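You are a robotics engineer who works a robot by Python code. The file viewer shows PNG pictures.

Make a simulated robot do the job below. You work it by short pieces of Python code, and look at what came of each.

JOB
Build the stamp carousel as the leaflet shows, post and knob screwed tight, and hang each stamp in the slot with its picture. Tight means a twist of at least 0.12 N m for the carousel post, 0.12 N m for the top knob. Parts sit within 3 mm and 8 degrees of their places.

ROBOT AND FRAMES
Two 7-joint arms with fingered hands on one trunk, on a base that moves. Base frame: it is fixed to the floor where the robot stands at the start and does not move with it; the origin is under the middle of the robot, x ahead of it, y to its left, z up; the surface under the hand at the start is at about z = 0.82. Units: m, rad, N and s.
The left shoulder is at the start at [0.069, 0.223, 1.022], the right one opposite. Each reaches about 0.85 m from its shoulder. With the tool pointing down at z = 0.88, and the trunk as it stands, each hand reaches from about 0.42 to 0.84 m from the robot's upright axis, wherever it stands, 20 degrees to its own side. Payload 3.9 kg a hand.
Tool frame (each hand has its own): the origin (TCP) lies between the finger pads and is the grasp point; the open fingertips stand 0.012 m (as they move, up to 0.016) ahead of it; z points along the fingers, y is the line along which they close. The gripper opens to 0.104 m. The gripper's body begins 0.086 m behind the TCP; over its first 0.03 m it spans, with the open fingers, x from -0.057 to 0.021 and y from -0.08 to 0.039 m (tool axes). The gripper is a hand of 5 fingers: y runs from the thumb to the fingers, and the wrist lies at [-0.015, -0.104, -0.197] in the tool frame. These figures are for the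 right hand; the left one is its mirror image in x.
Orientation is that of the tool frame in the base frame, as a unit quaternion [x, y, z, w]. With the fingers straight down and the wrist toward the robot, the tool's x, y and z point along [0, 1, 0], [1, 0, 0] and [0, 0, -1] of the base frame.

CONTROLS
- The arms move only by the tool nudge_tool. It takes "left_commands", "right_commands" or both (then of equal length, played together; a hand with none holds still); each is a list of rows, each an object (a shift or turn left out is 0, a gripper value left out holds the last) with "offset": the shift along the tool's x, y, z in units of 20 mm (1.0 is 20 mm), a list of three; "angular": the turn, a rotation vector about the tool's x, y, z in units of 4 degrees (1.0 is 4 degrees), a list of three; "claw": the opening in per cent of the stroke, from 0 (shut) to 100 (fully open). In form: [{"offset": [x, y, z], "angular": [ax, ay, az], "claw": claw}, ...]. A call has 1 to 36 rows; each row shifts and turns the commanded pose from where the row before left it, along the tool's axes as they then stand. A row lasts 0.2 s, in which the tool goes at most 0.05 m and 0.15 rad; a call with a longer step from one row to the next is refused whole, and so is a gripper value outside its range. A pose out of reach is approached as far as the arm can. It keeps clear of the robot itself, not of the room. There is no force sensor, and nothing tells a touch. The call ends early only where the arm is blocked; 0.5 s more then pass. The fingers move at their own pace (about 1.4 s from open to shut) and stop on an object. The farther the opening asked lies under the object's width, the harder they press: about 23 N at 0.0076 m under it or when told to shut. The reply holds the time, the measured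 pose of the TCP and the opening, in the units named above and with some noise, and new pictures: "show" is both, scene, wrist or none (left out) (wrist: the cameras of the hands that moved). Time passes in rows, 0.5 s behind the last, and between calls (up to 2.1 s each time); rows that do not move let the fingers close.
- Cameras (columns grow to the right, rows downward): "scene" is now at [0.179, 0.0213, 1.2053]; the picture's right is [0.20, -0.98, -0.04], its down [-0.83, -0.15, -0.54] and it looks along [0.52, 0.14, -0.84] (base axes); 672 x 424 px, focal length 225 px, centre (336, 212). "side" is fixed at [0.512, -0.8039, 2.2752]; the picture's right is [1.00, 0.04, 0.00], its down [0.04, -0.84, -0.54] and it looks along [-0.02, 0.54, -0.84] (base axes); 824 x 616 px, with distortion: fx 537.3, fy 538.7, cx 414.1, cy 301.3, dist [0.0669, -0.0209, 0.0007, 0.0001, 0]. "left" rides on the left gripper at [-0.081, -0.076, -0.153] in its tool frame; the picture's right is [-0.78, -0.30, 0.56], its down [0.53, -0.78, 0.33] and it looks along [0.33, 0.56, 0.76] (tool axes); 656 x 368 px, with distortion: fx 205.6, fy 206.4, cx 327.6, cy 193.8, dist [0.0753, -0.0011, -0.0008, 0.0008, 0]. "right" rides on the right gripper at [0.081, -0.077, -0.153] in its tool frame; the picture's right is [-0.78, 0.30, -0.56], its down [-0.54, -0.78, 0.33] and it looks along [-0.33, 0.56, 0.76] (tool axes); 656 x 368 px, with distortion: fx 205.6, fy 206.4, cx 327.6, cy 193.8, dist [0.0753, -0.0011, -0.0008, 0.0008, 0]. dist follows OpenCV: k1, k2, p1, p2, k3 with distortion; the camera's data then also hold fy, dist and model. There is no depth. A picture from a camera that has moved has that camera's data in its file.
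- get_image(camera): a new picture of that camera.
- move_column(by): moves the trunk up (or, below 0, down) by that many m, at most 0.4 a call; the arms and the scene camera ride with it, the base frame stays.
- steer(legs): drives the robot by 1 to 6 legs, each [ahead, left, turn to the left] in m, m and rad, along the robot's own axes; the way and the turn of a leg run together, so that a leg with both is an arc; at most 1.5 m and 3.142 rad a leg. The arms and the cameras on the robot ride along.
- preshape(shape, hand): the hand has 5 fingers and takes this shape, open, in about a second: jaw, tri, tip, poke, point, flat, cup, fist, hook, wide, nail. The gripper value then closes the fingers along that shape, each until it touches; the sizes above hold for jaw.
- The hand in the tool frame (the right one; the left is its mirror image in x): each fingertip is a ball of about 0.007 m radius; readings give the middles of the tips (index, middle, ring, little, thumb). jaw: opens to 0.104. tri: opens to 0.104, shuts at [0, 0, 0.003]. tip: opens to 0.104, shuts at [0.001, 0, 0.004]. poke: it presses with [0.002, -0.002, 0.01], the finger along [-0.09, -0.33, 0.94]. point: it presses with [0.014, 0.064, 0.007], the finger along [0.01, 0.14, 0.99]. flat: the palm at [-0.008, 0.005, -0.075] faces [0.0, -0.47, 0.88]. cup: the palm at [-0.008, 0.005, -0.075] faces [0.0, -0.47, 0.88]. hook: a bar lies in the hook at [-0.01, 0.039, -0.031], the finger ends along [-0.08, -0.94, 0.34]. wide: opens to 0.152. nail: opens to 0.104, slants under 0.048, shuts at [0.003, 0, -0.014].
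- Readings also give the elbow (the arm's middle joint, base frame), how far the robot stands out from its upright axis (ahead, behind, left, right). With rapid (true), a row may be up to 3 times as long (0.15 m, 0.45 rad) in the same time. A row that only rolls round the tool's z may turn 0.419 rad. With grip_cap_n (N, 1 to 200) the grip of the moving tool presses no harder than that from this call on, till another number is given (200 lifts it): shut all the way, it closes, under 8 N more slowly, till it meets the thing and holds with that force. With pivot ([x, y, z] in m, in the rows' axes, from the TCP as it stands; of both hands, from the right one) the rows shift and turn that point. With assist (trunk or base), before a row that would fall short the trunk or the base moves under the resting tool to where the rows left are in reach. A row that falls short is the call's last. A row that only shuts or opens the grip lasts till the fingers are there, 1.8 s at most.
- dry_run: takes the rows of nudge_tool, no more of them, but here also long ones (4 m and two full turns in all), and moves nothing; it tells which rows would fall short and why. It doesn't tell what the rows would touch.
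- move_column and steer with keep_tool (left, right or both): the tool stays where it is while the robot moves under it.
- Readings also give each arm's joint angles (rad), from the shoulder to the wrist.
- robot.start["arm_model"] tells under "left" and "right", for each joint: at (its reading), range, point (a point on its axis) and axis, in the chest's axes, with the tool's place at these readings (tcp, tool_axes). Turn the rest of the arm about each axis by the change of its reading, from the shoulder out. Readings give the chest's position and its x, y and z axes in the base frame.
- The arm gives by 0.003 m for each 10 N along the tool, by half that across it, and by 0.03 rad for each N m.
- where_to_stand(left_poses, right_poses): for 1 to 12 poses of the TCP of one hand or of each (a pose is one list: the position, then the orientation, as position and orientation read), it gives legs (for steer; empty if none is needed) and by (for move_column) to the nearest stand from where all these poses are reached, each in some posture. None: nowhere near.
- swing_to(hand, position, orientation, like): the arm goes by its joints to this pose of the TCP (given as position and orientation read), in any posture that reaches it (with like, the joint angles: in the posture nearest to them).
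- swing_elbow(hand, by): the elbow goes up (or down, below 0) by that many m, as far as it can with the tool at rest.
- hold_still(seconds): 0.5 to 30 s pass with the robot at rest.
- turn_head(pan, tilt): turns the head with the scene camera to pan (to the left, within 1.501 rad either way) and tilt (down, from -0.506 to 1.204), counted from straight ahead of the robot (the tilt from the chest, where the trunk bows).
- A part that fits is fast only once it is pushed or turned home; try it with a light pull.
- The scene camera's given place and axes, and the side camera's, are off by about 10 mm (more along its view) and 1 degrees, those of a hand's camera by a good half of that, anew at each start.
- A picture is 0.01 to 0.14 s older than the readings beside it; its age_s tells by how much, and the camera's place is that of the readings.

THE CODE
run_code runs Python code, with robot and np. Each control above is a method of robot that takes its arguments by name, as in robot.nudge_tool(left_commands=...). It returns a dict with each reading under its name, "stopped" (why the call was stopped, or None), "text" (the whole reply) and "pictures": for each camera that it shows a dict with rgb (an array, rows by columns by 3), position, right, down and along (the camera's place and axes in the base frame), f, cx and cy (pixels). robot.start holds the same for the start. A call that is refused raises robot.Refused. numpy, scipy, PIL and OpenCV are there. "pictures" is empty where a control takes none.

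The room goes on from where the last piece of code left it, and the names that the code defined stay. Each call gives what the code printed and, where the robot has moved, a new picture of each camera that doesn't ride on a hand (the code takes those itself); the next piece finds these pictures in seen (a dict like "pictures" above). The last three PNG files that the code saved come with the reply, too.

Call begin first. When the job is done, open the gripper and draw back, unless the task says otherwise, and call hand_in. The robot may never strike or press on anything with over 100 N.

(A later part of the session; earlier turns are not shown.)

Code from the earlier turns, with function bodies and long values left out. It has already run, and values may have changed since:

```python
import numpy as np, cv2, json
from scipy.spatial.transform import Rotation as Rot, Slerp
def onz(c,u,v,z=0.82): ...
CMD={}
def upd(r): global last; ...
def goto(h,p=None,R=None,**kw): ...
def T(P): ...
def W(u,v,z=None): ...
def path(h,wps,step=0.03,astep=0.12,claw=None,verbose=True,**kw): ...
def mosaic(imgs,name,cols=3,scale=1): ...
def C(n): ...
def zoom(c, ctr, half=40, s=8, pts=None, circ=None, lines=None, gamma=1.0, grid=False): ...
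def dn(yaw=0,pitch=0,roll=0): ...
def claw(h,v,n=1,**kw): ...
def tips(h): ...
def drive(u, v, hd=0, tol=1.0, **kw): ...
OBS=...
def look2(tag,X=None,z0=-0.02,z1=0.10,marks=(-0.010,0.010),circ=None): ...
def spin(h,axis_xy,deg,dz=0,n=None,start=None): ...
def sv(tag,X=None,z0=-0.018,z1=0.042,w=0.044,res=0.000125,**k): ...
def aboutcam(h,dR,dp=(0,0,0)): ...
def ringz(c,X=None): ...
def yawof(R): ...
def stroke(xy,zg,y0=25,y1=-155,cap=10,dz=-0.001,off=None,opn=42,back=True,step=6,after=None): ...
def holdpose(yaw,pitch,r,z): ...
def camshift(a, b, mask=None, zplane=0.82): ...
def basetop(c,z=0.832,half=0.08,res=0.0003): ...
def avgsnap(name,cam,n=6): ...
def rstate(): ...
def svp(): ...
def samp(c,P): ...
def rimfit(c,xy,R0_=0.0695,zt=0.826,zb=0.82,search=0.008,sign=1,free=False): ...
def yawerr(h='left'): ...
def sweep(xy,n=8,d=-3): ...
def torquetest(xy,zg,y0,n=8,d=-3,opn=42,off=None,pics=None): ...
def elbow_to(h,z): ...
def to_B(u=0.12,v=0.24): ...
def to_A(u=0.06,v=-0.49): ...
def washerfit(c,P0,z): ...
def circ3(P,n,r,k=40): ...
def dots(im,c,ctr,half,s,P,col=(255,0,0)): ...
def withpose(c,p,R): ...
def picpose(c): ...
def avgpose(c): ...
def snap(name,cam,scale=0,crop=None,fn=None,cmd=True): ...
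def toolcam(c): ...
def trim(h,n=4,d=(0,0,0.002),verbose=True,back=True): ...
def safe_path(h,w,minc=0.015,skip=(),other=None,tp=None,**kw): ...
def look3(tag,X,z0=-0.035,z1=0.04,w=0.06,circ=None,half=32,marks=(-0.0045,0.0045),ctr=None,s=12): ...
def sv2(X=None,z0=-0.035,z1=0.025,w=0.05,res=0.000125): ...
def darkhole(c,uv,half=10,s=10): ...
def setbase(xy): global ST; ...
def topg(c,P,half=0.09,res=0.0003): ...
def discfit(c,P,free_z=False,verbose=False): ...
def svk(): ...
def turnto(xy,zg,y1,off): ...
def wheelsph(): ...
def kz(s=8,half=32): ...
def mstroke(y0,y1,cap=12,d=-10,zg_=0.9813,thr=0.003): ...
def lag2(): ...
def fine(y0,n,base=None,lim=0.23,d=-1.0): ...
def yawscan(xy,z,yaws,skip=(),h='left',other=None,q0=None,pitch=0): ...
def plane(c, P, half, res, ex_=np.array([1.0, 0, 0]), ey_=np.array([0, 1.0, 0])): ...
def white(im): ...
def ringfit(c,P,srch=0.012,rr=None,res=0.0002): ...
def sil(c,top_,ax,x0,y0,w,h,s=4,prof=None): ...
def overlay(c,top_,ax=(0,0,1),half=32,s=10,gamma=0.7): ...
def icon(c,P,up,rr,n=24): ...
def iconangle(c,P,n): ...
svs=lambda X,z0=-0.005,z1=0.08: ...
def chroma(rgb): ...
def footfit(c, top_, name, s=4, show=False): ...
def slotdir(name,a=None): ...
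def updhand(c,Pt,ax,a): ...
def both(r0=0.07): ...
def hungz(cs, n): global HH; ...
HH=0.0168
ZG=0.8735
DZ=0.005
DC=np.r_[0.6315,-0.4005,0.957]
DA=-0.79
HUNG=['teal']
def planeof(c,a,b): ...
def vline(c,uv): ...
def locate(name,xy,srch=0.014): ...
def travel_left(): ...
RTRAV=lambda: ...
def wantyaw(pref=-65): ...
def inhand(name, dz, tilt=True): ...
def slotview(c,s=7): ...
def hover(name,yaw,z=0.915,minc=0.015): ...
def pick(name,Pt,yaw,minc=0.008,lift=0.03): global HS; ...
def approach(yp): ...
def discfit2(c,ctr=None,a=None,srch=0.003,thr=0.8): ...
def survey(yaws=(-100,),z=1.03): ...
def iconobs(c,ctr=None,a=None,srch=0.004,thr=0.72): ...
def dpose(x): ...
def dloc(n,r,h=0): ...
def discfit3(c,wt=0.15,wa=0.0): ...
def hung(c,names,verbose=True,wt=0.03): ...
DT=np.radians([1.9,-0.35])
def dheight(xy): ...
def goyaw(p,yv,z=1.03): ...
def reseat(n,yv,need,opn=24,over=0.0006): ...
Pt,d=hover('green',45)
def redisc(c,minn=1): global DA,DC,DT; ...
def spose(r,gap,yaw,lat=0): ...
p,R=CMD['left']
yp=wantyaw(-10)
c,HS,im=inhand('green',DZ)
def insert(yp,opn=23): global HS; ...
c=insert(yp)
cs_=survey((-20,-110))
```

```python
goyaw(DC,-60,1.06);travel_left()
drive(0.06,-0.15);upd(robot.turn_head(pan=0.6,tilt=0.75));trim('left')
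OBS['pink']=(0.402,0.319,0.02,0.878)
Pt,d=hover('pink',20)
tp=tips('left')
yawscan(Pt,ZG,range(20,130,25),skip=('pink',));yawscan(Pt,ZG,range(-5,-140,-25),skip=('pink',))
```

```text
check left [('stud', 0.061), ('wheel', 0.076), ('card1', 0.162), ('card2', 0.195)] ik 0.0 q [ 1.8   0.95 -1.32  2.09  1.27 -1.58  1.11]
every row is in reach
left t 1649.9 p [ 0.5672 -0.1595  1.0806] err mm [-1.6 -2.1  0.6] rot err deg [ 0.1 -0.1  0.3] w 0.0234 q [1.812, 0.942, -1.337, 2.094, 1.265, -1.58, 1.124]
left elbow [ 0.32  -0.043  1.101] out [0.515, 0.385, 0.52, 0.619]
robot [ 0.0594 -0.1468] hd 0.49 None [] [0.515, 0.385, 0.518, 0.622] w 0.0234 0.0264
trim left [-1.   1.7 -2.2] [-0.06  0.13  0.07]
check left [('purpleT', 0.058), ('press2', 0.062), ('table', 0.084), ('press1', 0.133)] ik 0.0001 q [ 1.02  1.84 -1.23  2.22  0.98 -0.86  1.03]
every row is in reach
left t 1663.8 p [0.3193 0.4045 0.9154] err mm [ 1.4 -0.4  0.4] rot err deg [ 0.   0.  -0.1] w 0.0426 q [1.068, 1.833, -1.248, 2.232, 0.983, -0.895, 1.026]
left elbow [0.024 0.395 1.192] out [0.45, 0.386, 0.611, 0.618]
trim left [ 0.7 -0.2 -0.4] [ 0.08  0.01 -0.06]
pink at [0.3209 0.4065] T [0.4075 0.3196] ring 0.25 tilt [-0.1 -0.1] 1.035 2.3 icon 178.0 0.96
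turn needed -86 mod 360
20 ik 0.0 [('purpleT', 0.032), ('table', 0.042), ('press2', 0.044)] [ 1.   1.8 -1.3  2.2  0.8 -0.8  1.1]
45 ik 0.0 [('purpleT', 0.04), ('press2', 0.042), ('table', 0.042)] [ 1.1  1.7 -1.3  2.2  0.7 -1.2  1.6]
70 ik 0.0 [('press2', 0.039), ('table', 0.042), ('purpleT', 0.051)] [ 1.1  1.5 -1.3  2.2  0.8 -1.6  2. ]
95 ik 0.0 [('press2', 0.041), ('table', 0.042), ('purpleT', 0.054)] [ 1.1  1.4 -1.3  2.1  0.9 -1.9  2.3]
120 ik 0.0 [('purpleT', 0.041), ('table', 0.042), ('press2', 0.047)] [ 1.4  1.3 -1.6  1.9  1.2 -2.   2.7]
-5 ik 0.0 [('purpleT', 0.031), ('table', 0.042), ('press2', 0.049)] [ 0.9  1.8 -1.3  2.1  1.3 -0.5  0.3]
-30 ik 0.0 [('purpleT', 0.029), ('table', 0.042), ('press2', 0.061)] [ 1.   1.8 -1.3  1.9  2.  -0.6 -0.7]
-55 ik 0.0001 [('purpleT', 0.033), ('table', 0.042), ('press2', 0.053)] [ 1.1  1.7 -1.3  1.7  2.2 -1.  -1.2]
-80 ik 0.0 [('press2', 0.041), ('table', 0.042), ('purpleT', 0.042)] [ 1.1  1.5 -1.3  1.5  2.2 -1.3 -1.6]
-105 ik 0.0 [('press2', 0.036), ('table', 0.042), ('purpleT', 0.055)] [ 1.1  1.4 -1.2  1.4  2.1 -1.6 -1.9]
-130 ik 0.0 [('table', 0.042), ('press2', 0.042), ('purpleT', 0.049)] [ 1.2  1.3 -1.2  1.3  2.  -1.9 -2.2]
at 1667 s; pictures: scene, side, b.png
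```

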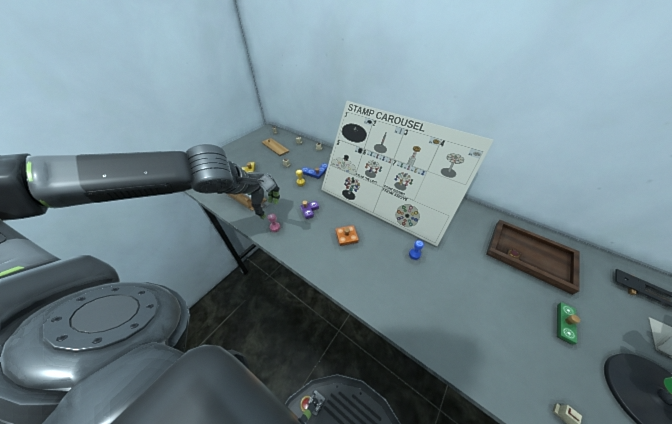

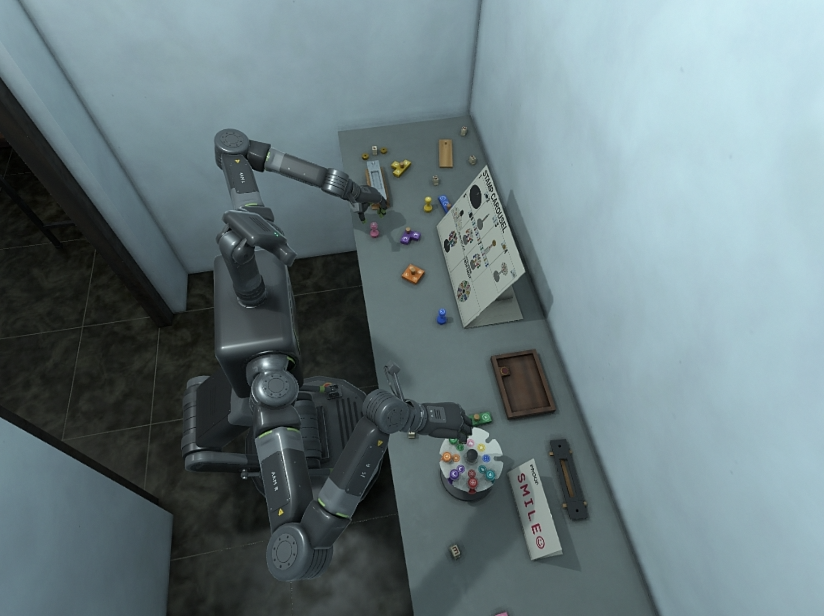

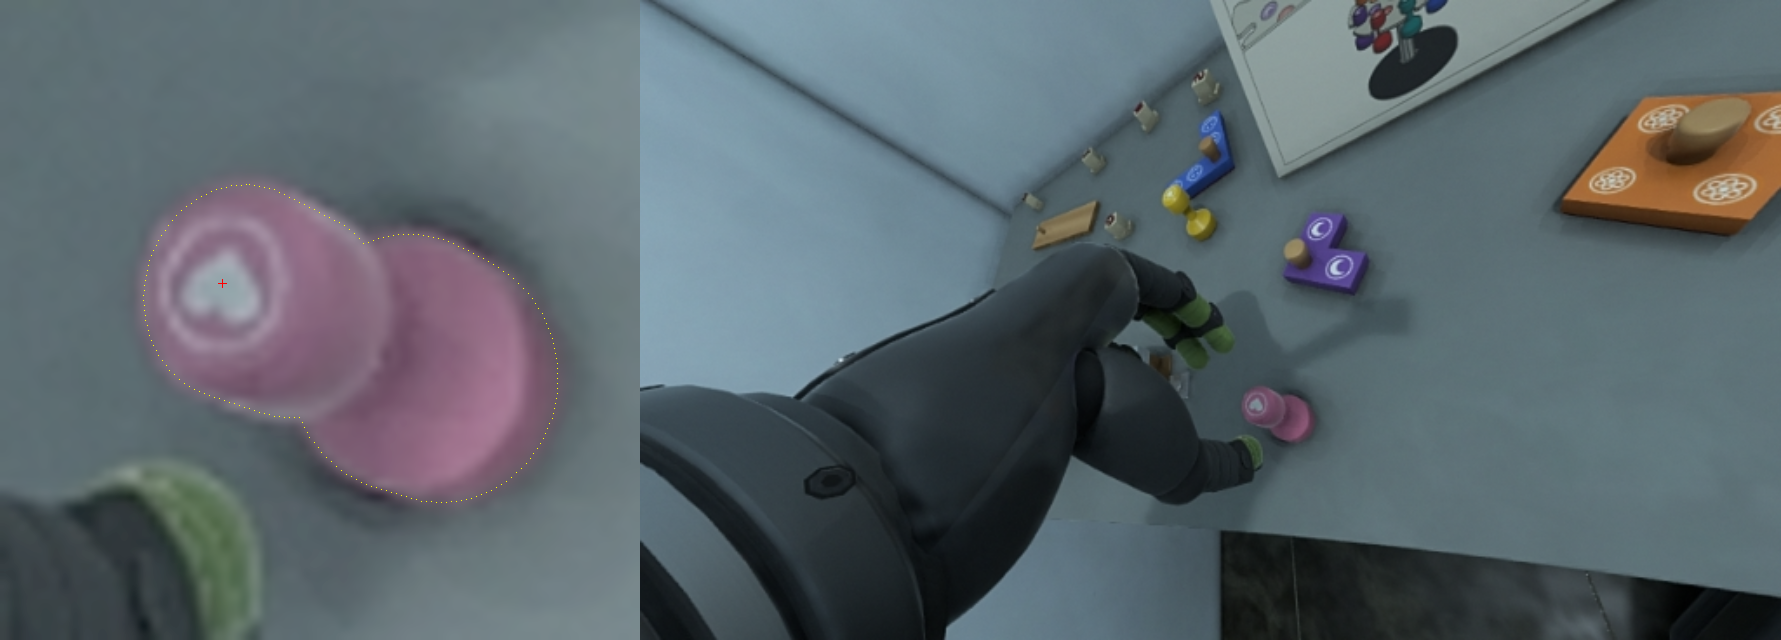

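```python
pick('pink',Pt,31)
p,R=CMD['left']
safe_path('left',[(np.r_[p[:2],0.98],R),(W(0.47,0.22,1.05),dn(15))],minc=0.01,step=0.02,astep=0.1)
travel_left();to_A();trim('left');c,HS,im=inhand('pink',DZ)
yp=wantyaw(-55);print(yp);c=approach(yp);c,HS,im=inhand('pink',DZ)
mosaic([slotview(c),im],'b.png',cols=2)
```

```text
check left [('purpleT', 0.042), ('press2', 0.051), ('table', 0.064), ('press1', 0.121)] ik 0.0 q [ 1.05  1.75 -1.28  2.22  0.83 -1.02  1.3 ]
every row is in reach
pink at [0.3192 0.4056] T [0.4056 0.3191] ring 0.25 tilt [ 0.2 -0.3] 1.04 3.0 icon 174.0 0.96
check left [('purpleT', 0.034), ('table', 0.042), ('press2', 0.044), ('press1', 0.113)] ik 0.0 q [ 1.01  1.74 -1.32  2.21  0.75 -0.98  1.36]
every row is in reach
left t 1669.1 p [0.3218 0.4068 0.8741] err mm [0.4 0.5 0.6] rot err deg [-0.1 -0.1  0. ] w 0.0426 q [1.007, 1.737, -1.314, 2.224, 0.752, -0.988, 1.363]
grip 0.0123 [[-9.2, 13.1, 4.4], [8.2, 14.6, 4.7], [-0.7, -15.3, 4.3]]
pink top in tool [ 0.6  1.6 -5. ] ring 0.25 tilt tool [0.2 2.8] 1.005 0.6 icon 144.0 0.92 w 0.0123
place yaw -52.30574850291458
check left [('purpleT', 0.062), ('press2', 0.066), ('table', 0.081), ('press1', 0.132)] ik 0.0 q [ 1.29  1.39 -0.85  2.18  1.21 -1.56  0.95]
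every row is in reach
left t 1675.8 p [0.4056 0.326  1.0516] err mm [0.5 1.7 1.6] rot err deg [-0.2 -0.1 -0.1] w 0.0123 q [1.314, 1.391, -0.862, 2.178, 1.215, -1.567, 0.948]
check left [('orangeT', 0.183), ('purpleT', 0.186), ('leaflet', 0.189), ('blue', 0.214)] ik 0.0 q [ 1.48  0.86 -0.94  2.09  1.14 -1.78  1.01]
every row is in reach
left t 1678.5 p [0.4916 0.1777 1.0809] err mm [1.9 0.2 0.9] rot err deg [-0.2 -0.3  0.2] w 0.0123 q [1.506, 0.869, -0.969, 2.082, 1.145, -1.759, 1.026]
left elbow [0.322 0.296 1.095] out [0.516, 0.386, 0.518, 0.619]
robot [ 0.0642 -0.4503] hd 0.61 None [] [0.517, 0.386, 0.517, 0.62] w 0.0123 0.0264
robot [ 0.0599 -0.4915] hd 0.72 None [] [0.516, 0.386, 0.516, 0.621] w 0.0123 0.0264
trim left [ 0.1  1.  -0.5] [-0.05 -0.02 -0.01]
pink top in tool [ 0.6  1.7 -5. ] ring 0.25 tilt tool [0.1 2.6] 0.993 0.5 icon 144.0 0.92 w 0.0123
-52.30574850291458
check left [('stud', 0.064), ('wheel', 0.078), ('card1', 0.162), ('other', 0.19)] ik 0.0 q [ 1.45  0.35 -1.    1.8   1.22 -1.47  0.4 ]
every row is in reach
left t 1690.9 p [ 0.627  -0.3865  1.0659] err mm [-1.6 -0.7  0.9] rot err deg [-0.1  0.2  0. ] w 0.0123 q [1.459, 0.34, -0.997, 1.801, 1.223, -1.477, 0.407]
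trim left [-1.1  0.   0.8] [-0.06  0.24  0.19]
disc [ 0.6304 -0.4021] -0.75 [ 2.  -1.2] ['teal', 'purple', 'green', 'pink'] 0.09
   teal r 59.8 lat 0.4 turn -2 ring 0.45 match 0.95
   red r 60.4 lat 0.7 turn 4 ring 0.60 match 0.79
   purple r 59.4 lat -0.2 turn -4 ring 0.66 match 0.96
   orange r 59.5 lat 1.0 turn 4 ring 0.58 match 0.95
   green r 59.7 lat 0.5 turn -2 ring 0.63 match 0.97
disc [ 0.6305 -0.4022] -0.751 tilt [ 1.8 -1.2] 4 0.06
check left [('gbar', 0.12), ('base', 0.129), ('card1', 0.136), ('table', 0.145)] ik 0.0001 q [ 1.22  0.6  -0.98  1.89  1.2  -1.32  0.19]
every row is in reach
left t 1697.2 p [ 0.6263 -0.2964  0.9783] err mm [1.1 0.4 1.5] rot err deg [ 0.  -0.3 -0.4] w 0.0123 q [1.23, 0.599, -0.983, 1.881, 1.206, -1.312, 0.188]
trim left [0.6 0.1 0.3] [ 0.04 -0.26 -0.36]
disc [ 0.6316 -0.4024] -0.758 [ 1.7 -1.9] ['red', 'purple', 'orange', 'pink', 'yellow', 'blue'] 0.23
pink top in tool [ 1.4  2.4 -5. ] ring 0.26 tilt tool [1.3 3.2] 0.991 0.6 icon 146.0 0.91 w 0.0128
at 1700 s; pictures: scene, side, a.png, b.png
```

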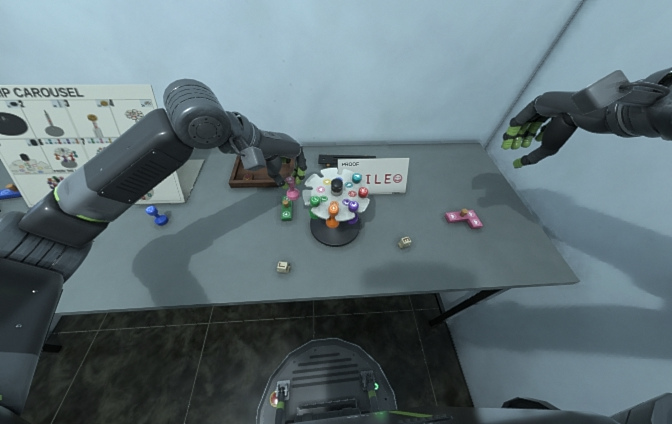

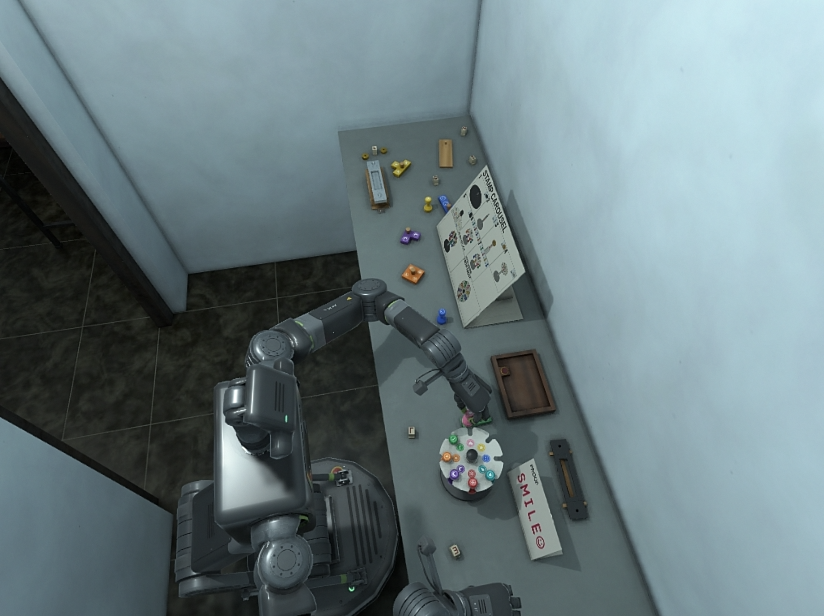

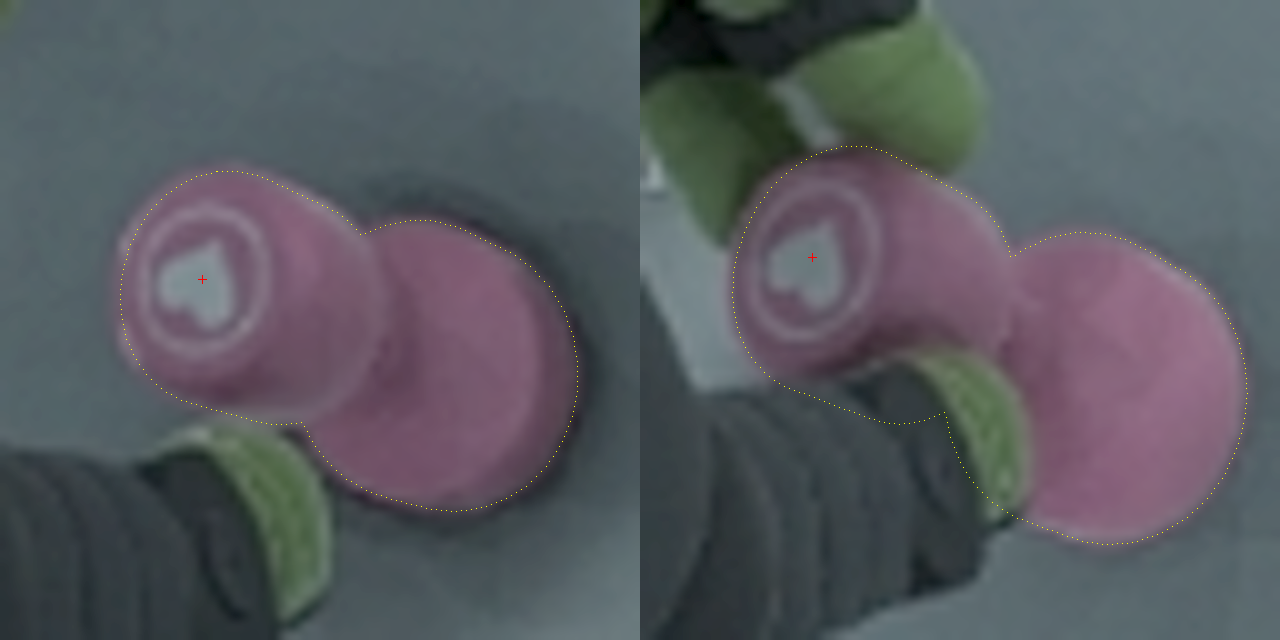

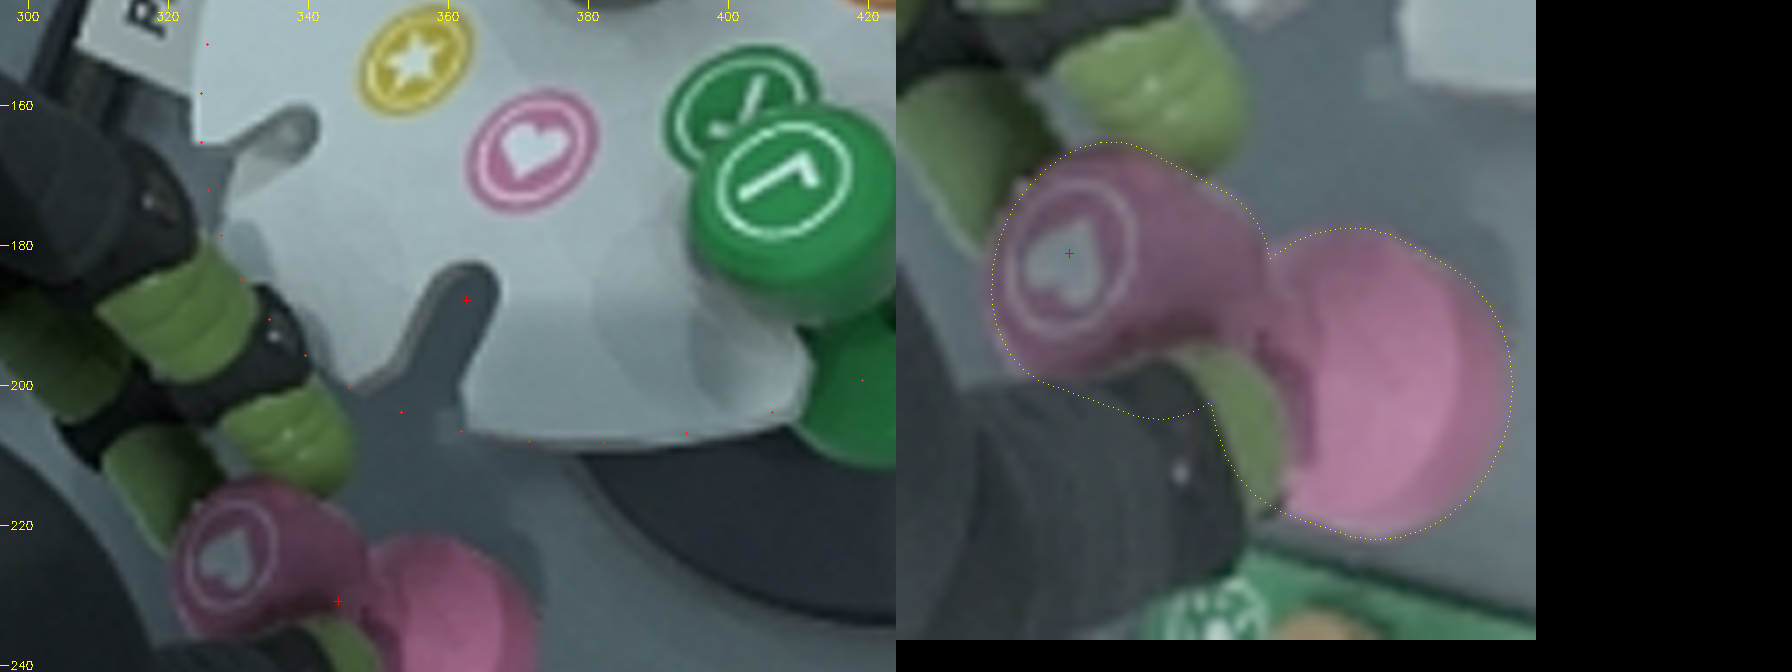

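```python
c=insert(yp);cs_=survey((-20,-110))
mosaic([zoom(k,DC,(80,80),6) for k in cs_],'b.png',cols=2)
```

```text
disc [ 0.6316 -0.4024] -0.758 [ 1.6 -2. ] ['red', 'purple', 'orange', 'pink', 'yellow', 'blue'] 0.24
disc [ 0.6308 -0.4014] -0.759 [ 1.6 -1.8] ['red', 'purple', 'orange', 'green', 'pink', 'yellow'] 0.06
left t 1703.0 p [ 0.6271 -0.3362  0.9746] err mm [ 0.5 -0.6 -0.4] rot err deg [0.3 0.2 0.2] w 0.0128 q [1.246, 0.506, -1.025, 1.899, 1.112, -1.339, 0.295]
pink top in tool [ 1.3  2.3 -5. ] ring 0.25 tilt tool [1.3 3.2] 0 0 icon 144.0 0.91 w 0.0128
disc [ 0.6311 -0.4018] -0.757 [ 1.7 -1.9] ['red', 'purple', 'orange', 'green', 'pink'] 0.2
left t 1704.8 p [ 0.6278 -0.3411  0.9707] err mm [ 0.7  0.7 -0.3] rot err deg [0.3 0.2 0.2] w 0.0129 q [1.239, 0.492, -1.033, 1.895, 1.094, -1.333, 0.304]
pink top in tool [ 1.2  2.4 -5. ] ring 0.26 tilt tool [1.3 3.2] 0 0 icon 144.0 0.89 w 0.0129
disc [ 0.6311 -0.4023] -0.758 [ 1.5 -1.8] ['red', 'purple', 'orange', 'green'] 0.11
open [[-8.6, 19.2, 4.5], [9.1, 19.5, 4.5], [0.4, -21.1, 3.3]] shift 0.6
disc [ 0.6313 -0.4014] -0.753 [ 0.7 -0.4] ['red', 'purple', 'green', 'pink', 'yellow'] 0.34
disc [ 0.6316 -0.4026] -0.757 [-0.1 -0.2] ['teal', 'red', 'purple', 'orange', 'green', 'pink', 'yellow', 'blue'] 0.27
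   teal r 59.5 lat 0.3 turn 0 ring 0.59 match 0.96
   red r 59.9 lat 0.5 turn 4 ring 0.80 match 0.91
   purple r 59.3 lat -0.5 turn -6 ring 0.69 match 0.98
   orange r 59.4 lat 1.0 turn 5 ring 0.56 match 0.97
   green r 59.5 lat 0.8 turn -2 ring 0.69 match 0.96
disc [ 0.6316 -0.4026] -0.758 tilt [-0.3 -0.1] 8 0.28
disc [ 0.6304 -0.4018] -0.756 [ 0.5 -0.3] ['teal', 'red', 'purple', 'orange', 'green', 'pink', 'yellow', 'blue'] 0.25
   teal r 59.9 lat 0.0 turn -2 ring 0.48 match 0.96
   red r 60.5 lat 0.5 turn 4 ring 0.60 match 0.73
   purple r 59.5 lat -0.3 turn -6 ring 0.63 match 0.94
   orange r 59.3 lat 0.9 turn 4 ring 0.51 match 0.96
   green r 59.7 lat 0.7 turn -2 ring 0.67 match 0.98
   pink r 60.3 lat -0.6 turn -2 ring 0.30 match 0.98
disc [ 0.6304 -0.4018] -0.756 tilt [ 0.5 -0.2] 8 0.23
at 1715 s; pictures: scene, side, a.png, b.png
```

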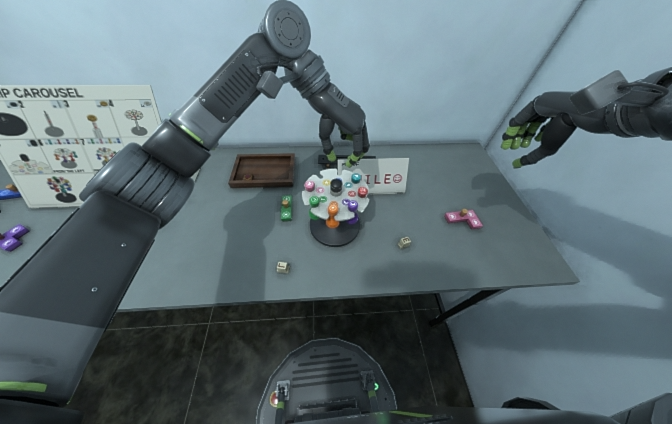

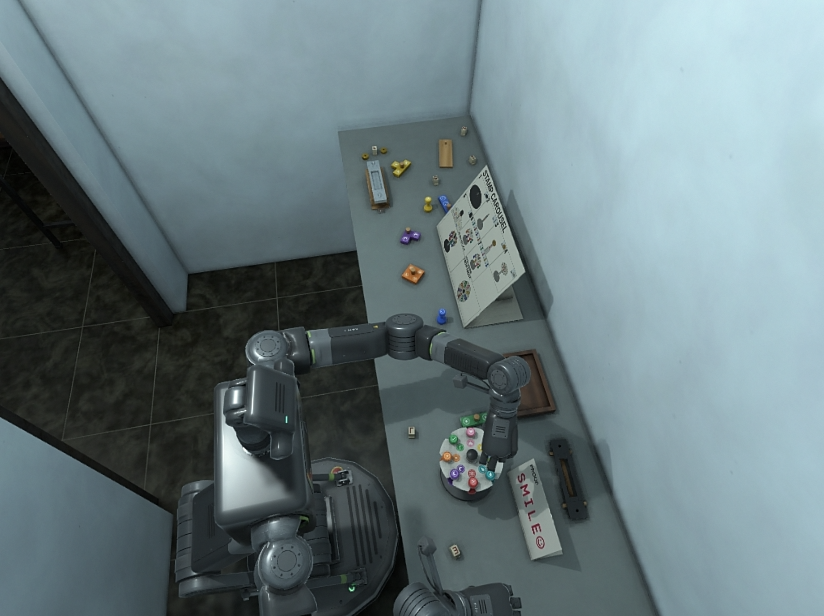

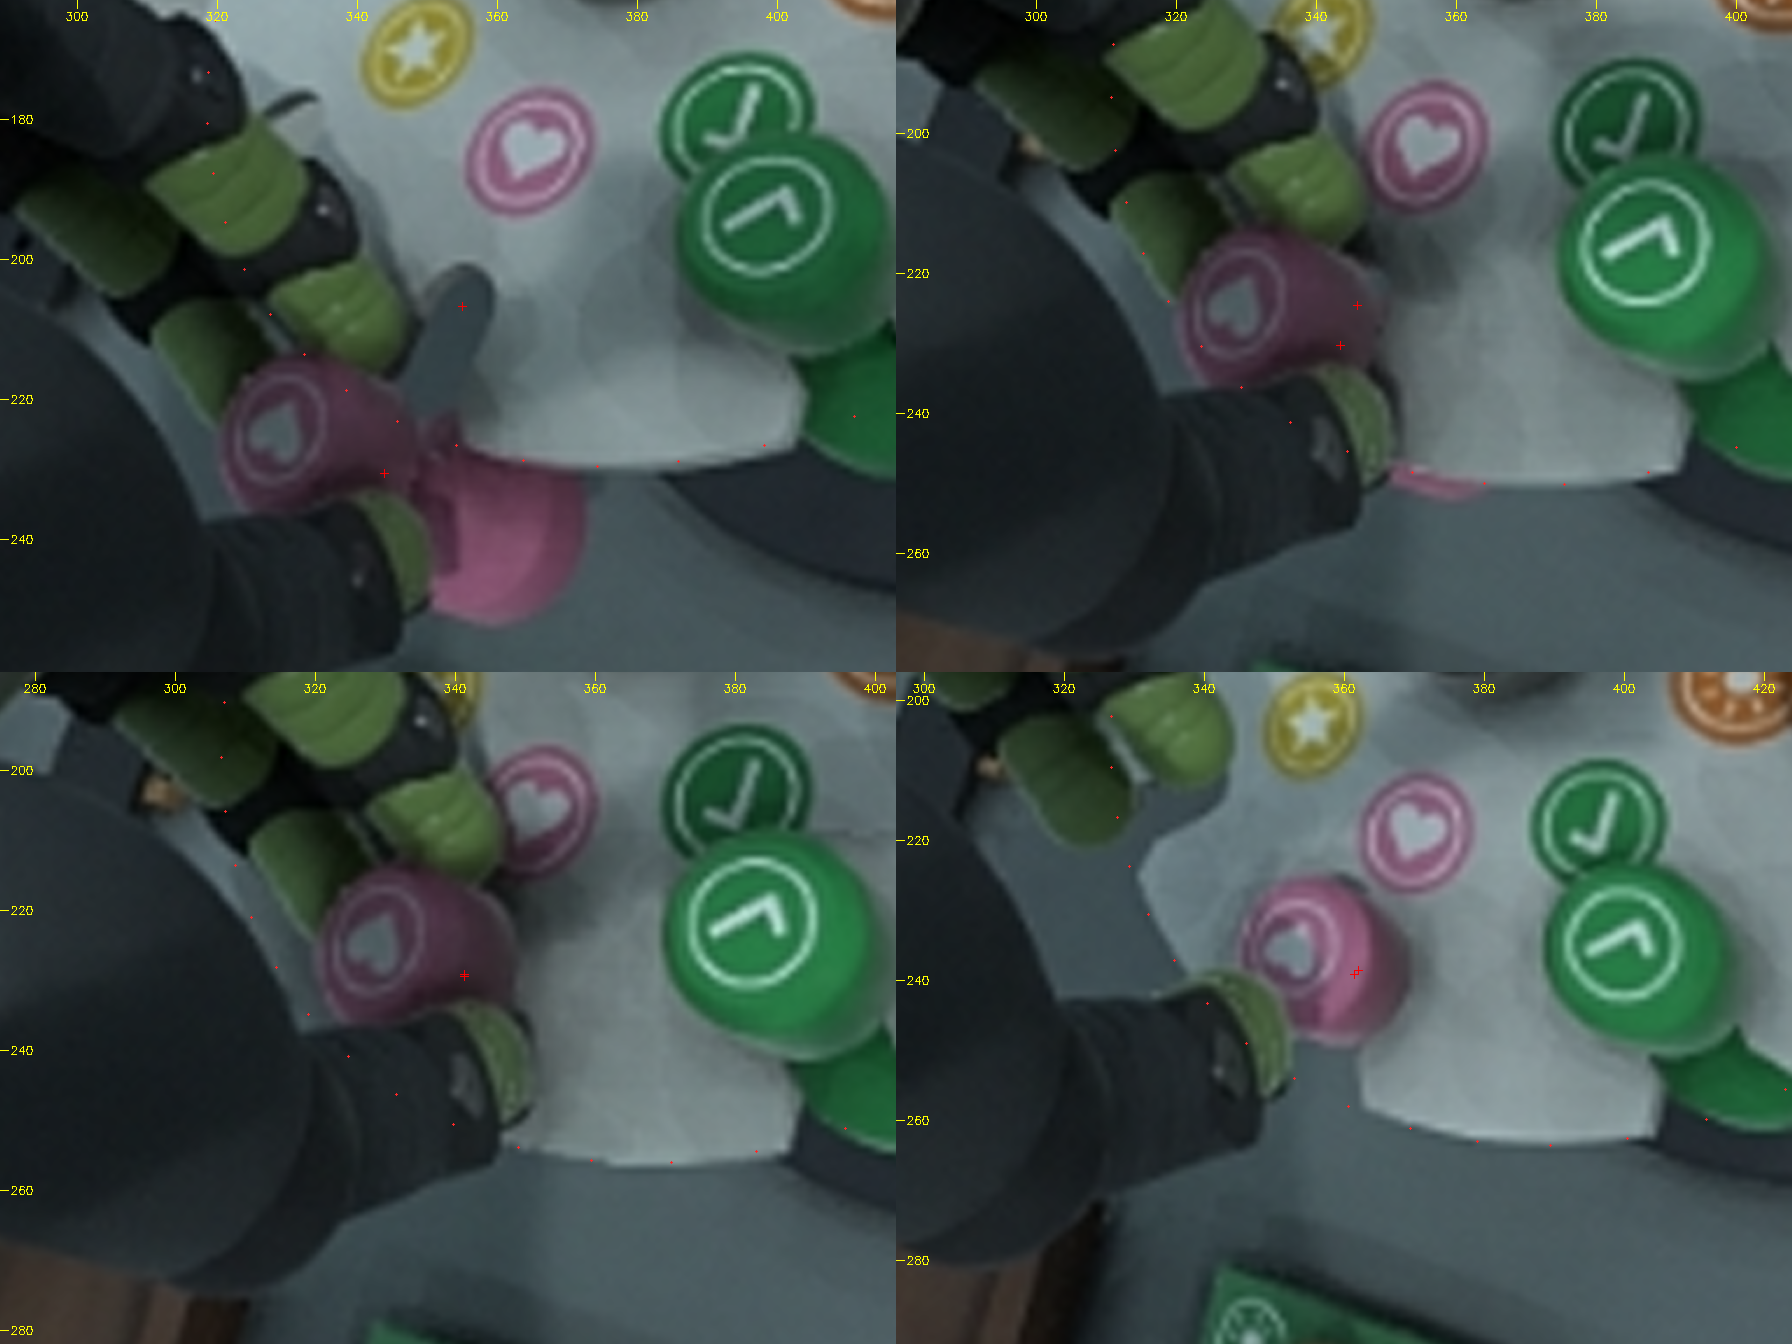

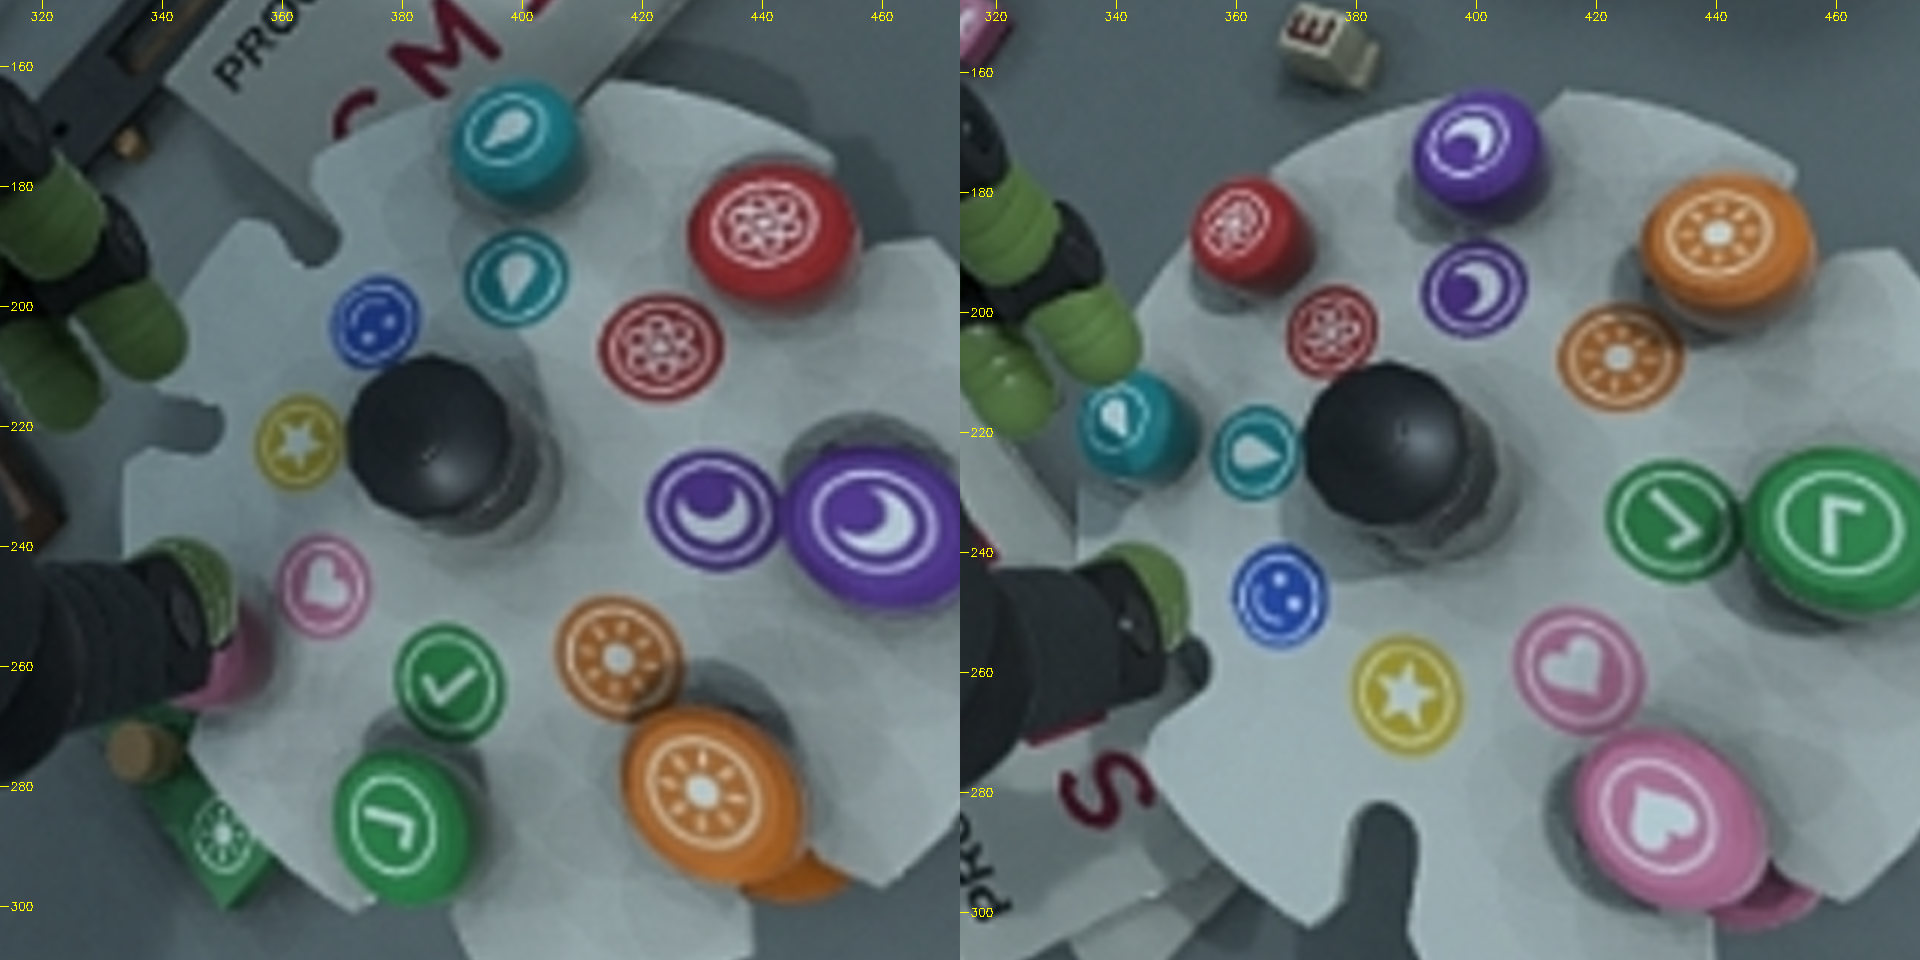

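```python
DT=np.radians([0.2,-0.2])
goyaw(DC,-60,1.06);travel_left()
drive(0.07,-0.06);upd(robot.turn_head(pan=0.6,tilt=0.75));trim('left')
OBS['yellow']=(0.613,0.40,0.02,0.878)
Pt,d=hover('yellow',20)
tp=tips('left')
yawscan(Pt,ZG,range(20,100,25),skip=('yellow',));yawscan(Pt,ZG,range(-5,-70,-25),skip=('yellow',))
```

```text
check left [('stud', 0.061), ('wheel', 0.076), ('card1', 0.162), ('card2', 0.195)] ik 0.0 q [ 1.48  0.86 -0.93  2.08  1.13 -1.78  1.01]
every row is in reach
left t 1720.2 p [ 0.5706 -0.1544  1.0802] err mm [0.6 1.5 0.2] rot err deg [ 0.  -0.2  0.2] w 0.0233 q [1.478, 0.845, -0.925, 2.079, 1.126, -1.798, 1.014]
left elbow [ 0.307 -0.032  1.126] out [0.52, 0.386, 0.533, 0.619]
robot [ 0.0721 -0.0612] hd 0.55 None [] [0.52, 0.386, 0.533, 0.619] w 0.0233 0.0264
trim left [-0.9 -0.  -0.5] [-0.    0.04 -0.02]
check left [('blueT', 0.043), ('table', 0.083), ('purpleT', 0.083), ('leaflet', 0.093)] ik 0.0 q [ 1.09  1.16 -0.97  1.57  0.95 -1.17  0.73]
every row is in reach
left t 1732.8 p [0.5057 0.5329 0.915 ] err mm [ 1.7 -0.3  0. ] rot err deg [ 0.1  0.4 -0.1] w 0.0443 q [1.091, 1.145, -0.962, 1.562, 0.937, -1.185, 0.735]
left elbow [0.224 0.459 1.085] out [0.616, 0.385, 0.585, 0.618]
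trim left [ 1.7 -0.2 -0.7] [ 0.07  0.33 -0.03]
yellow at [0.5036 0.5312] T [0.6144 0.3979] ring 0.33 tilt [ 0.1 -1.1] 1.026 2.1 icon 162.0 0.95
turn needed 2 mod 72
20 ik 0.0 [('blueT', 0.002), ('table', 0.042), ('purpleT', 0.064)] [ 1.   1.1 -1.   1.6  0.9 -1.1  0.8]
45 ik 0.0 [('blueT', 0.002), ('table', 0.042), ('purpleT', 0.059)] [ 1.   1.  -1.   1.6  0.7 -1.4  1.2]
70 ik 0.0 [('blueT', 0.003), ('leaflet', 0.031), ('table', 0.042)] [ 1.1  0.9 -1.   1.4  0.6 -1.7  1.6]
95 ik 0.0 [('leaflet', 0.0), ('blueT', 0.012), ('table', 0.042)] [ 1.1  0.7 -1.   1.2  0.5 -1.9  1.8]
-5 ik 0.0 [('blueT', 0.002), ('table', 0.042), ('leaflet', 0.074)] [ 1.   1.2 -1.   1.4  1.3 -0.9  0.1]
-30 ik 0.0 [('blueT', 0.002), ('table', 0.042), ('leaflet', 0.058)] [ 1.   1.1 -0.9  1.2  1.7 -1.  -0.6]
-55 ik 0.0001 [('blueT', 0.002), ('table', 0.042), ('leaflet', 0.051)] [ 1.1  1.  -0.9  0.9  1.8 -1.3 -1.2]
at 1736 s; pictures: scene, side, b.png
```

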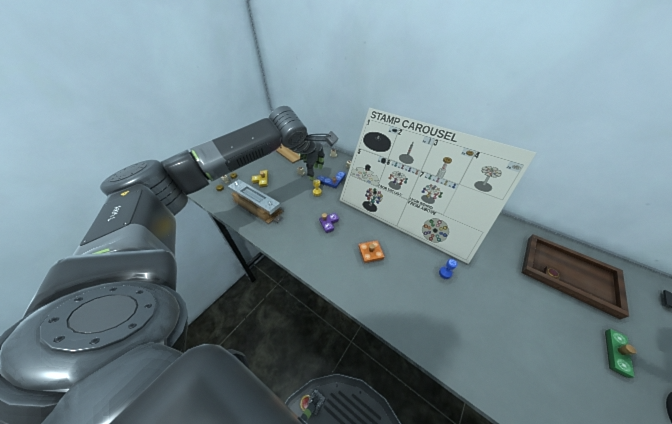

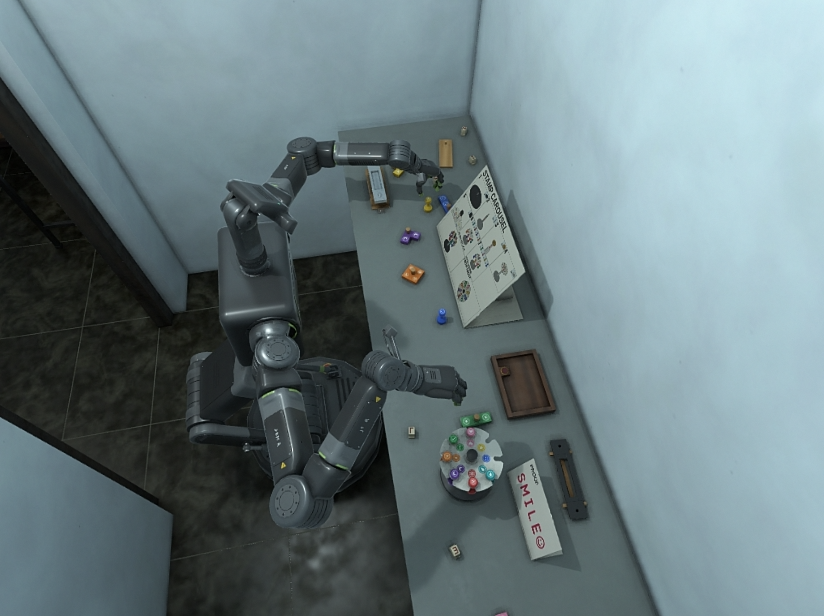

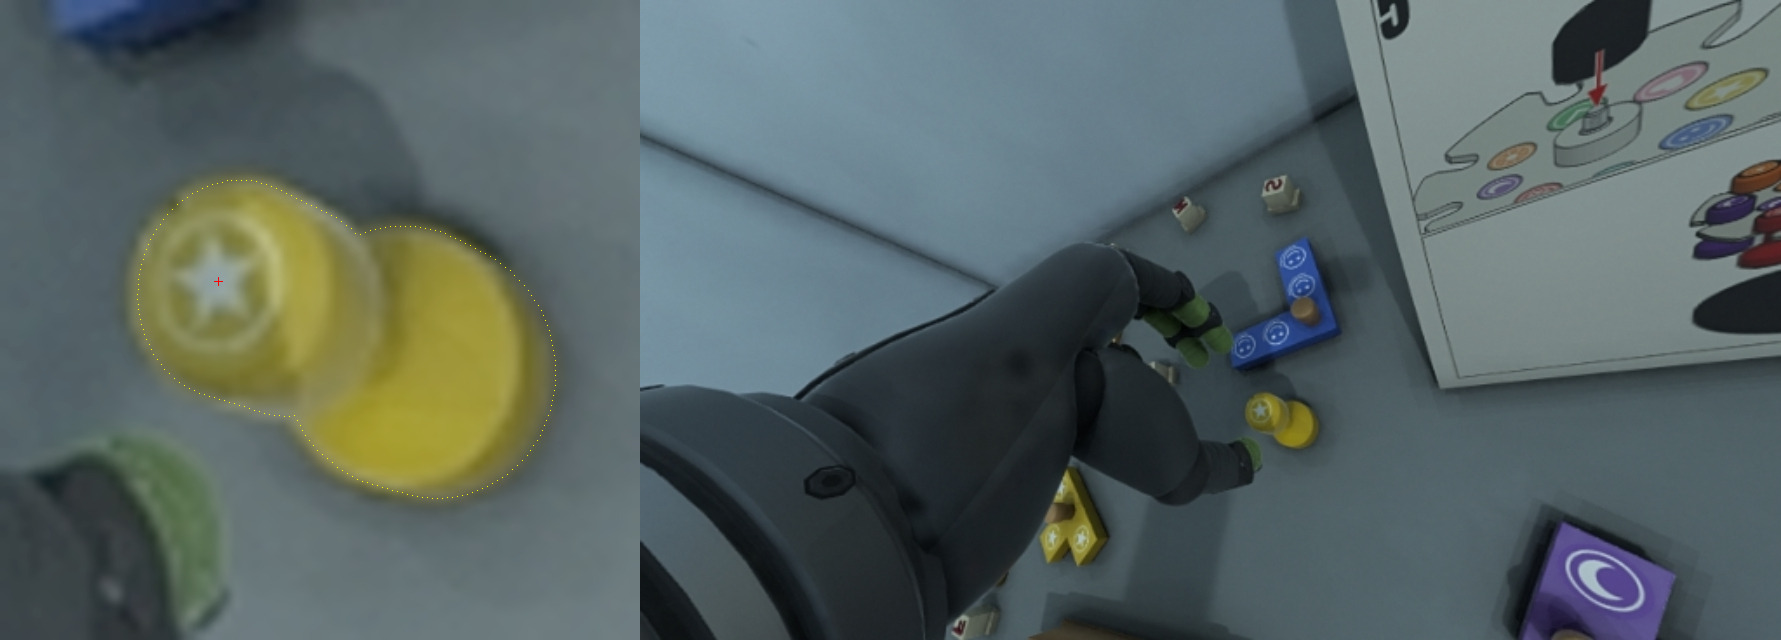

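```python
c=C('loc');k=T(onz(c,382,178,0.85));print(k)
OBS['blueT']=OBS['blueT'][:3]+(0.835,);OBS['blueTk']=(k[0],k[1],0.012,0.856)
pick('yellow',Pt,42)
p,R=CMD['left']
safe_path('left',[(np.r_[p[:2],0.96],R),(W(0.54,0.38,1.02),dn(25))],minc=0.01,step=0.02,astep=0.1)
travel_left();to_A();trim('left');c,HS,im=inhand('yellow',DZ)
yp=wantyaw(-100);print(yp);c=approach(yp);c,HS,im=inhand('yellow',DZ)
mosaic([slotview(c),im],'b.png',cols=2)
```

```text
[0.6843 0.3739 0.85  ]
check left [('blueT', 0.048), ('blueTk', 0.049), ('table', 0.063), ('purpleT', 0.07)] ik 0.0 q [ 1.08  1.06 -0.99  1.56  0.72 -1.38  1.16]
every row is in reach
trim left [-0.6  0.5  0.8] [ 0.07 -0.41 -0.13]
yellow at [0.5036 0.5321] T [0.6146 0.3987] ring 0.38 tilt [ 0.2 -0.6] 1.021 3.0 icon 234.0 0.97
check left [('blueT', 0.027), ('blueTk', 0.039), ('table', 0.042), ('purpleT', 0.063)] ik 0.0 q [ 1.03  1.05 -0.98  1.54  0.7  -1.34  1.17]
every row is in reach
left t 1742.3 p [0.5056 0.5336 0.8722] err mm [ 0.   0.5 -1.3] rot err deg [-0.2  0.3 -0. ] w 0.0445 q [1.068, 1.056, -1.021, 1.55, 0.716, -1.351, 1.183]
grip 0.0132 [[-7.3, 13.1, 3.9], [8.8, 15.1, 4.7], [0.1, -16.1, 2.4]]
yellow top in tool [ 1.5  1.7 -5. ] ring 0.33 tilt tool [-0.5  4.3] 1.001 0.8 icon 264.0 0.95 w 0.0132
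place yaw -100.29175245052943
check left [('blueTk', 0.062), ('blueT', 0.064), ('table', 0.078), ('leaflet', 0.088)] ik 0.0001 q [ 1.22  1.33 -0.87  1.9   1.06 -1.49  0.9 ]
every row is in reach
left t 1748.7 p [0.4359 0.4946 1.0197] err mm [ 0.4 -1.7 -0.3] rot err deg [0.2 0.1 0.2] w 0.0139 q [1.197, 1.311, -0.836, 1.897, 1.044, -1.513, 0.897]
check left [('leaflet', 0.148), ('purpleT', 0.157), ('press2', 0.159), ('orangeT', 0.194)] ik 0.0 q [ 1.44  0.83 -0.88  2.07  1.11 -1.82  0.99]
every row is in reach
left t 1751.6 p [0.4822 0.2627 1.0815] err mm [ 0.6 -1.3  1.5] rot err deg [-0.1  0.4  0.1] w 0.0139 q [1.468, 0.827, -0.902, 2.066, 1.124, -1.815, 0.998]
left elbow [0.321 0.399 1.12 ] out [0.518, 0.387, 0.529, 0.619]
robot [ 0.058  -0.4436] hd 0.78 None [] [0.518, 0.387, 0.529, 0.62] w 0.0139 0.0264
robot [ 0.0593 -0.4931] hd 0.38 None [] [0.518, 0.387, 0.528, 0.621] w 0.0138 0.0264
trim left [-0.8  2.1 -1.1] [-0.12 -0.08  0.15]
yellow top in tool [ 1.7  1.8 -5. ] ring 0.34 tilt tool [-0.4  3.7] 0.99 0.5 icon 264.0 0.96 w 0.0138
-100.29175245052943
check left [('stud', 0.064), ('wheel', 0.079), ('card1', 0.158), ('card2', 0.182)] ik 0.0 q [ 1.47  0.23 -0.94  1.36  1.73 -1.55 -0.65]
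every row is in reach
left t 1765.0 p [ 0.6414 -0.3898  1.0646] err mm [-0.2 -0.7 -0.4] rot err deg [ 0.1 -0.   0.2] w 0.0129 q [1.459, 0.22, -0.918, 1.356, 1.71, -1.567, -0.637]
trim left [-0.3 -0.8 -0. ] [ 0.05 -0.01  0.19]
disc [ 0.6308 -0.4021] -0.751 [ 0.2 -0.2] ['purple', 'green', 'pink', 'yellow'] 0.07
   purple r 59.3 lat -0.3 turn -10 ring 0.50 match 0.90
   orange r 59.3 lat 1.0 turn 6 ring 0.50 match 0.92
   green r 59.6 lat 0.7 turn -0 ring 0.64 match 0.97
   pink r 60.2 lat -0.8 turn -0 ring 0.27 match 0.97
disc [ 0.6308 -0.4021] -0.75 tilt [ 0.1 -0.4] 4 0.05
check left [('card1', 0.068), ('gbar', 0.123), ('base', 0.127), ('card2', 0.133)] ik 0.0 q [ 1.37  0.23 -0.94  1.05  1.67 -1.55 -1.02]
every row is in reach
left t 1771.3 p [ 0.7002 -0.3244  0.9737] err mm [-0.4 -0.4 -0. ] rot err deg [-0.   0.1 -0.3] w 0.0137 q [1.372, 0.227, -0.941, 1.047, 1.672, -1.553, -1.012]
trim left [ 0.6  0.5 -0.3] [ 0.01  0.08 -0.32]
disc [ 0.631  -0.3984] -0.762 [ 0.8 -0.1] ['teal', 'purple', 'green', 'yellow', 'blue'] 0.44
yellow top in tool [ 1.8  1.7 -5. ] ring 0.43 tilt tool [0.7 4. ] 0.999 1.0 icon 336.0 0.98 w 0.0137
at 1774 s; pictures: scene, side, a.png, b.png
```

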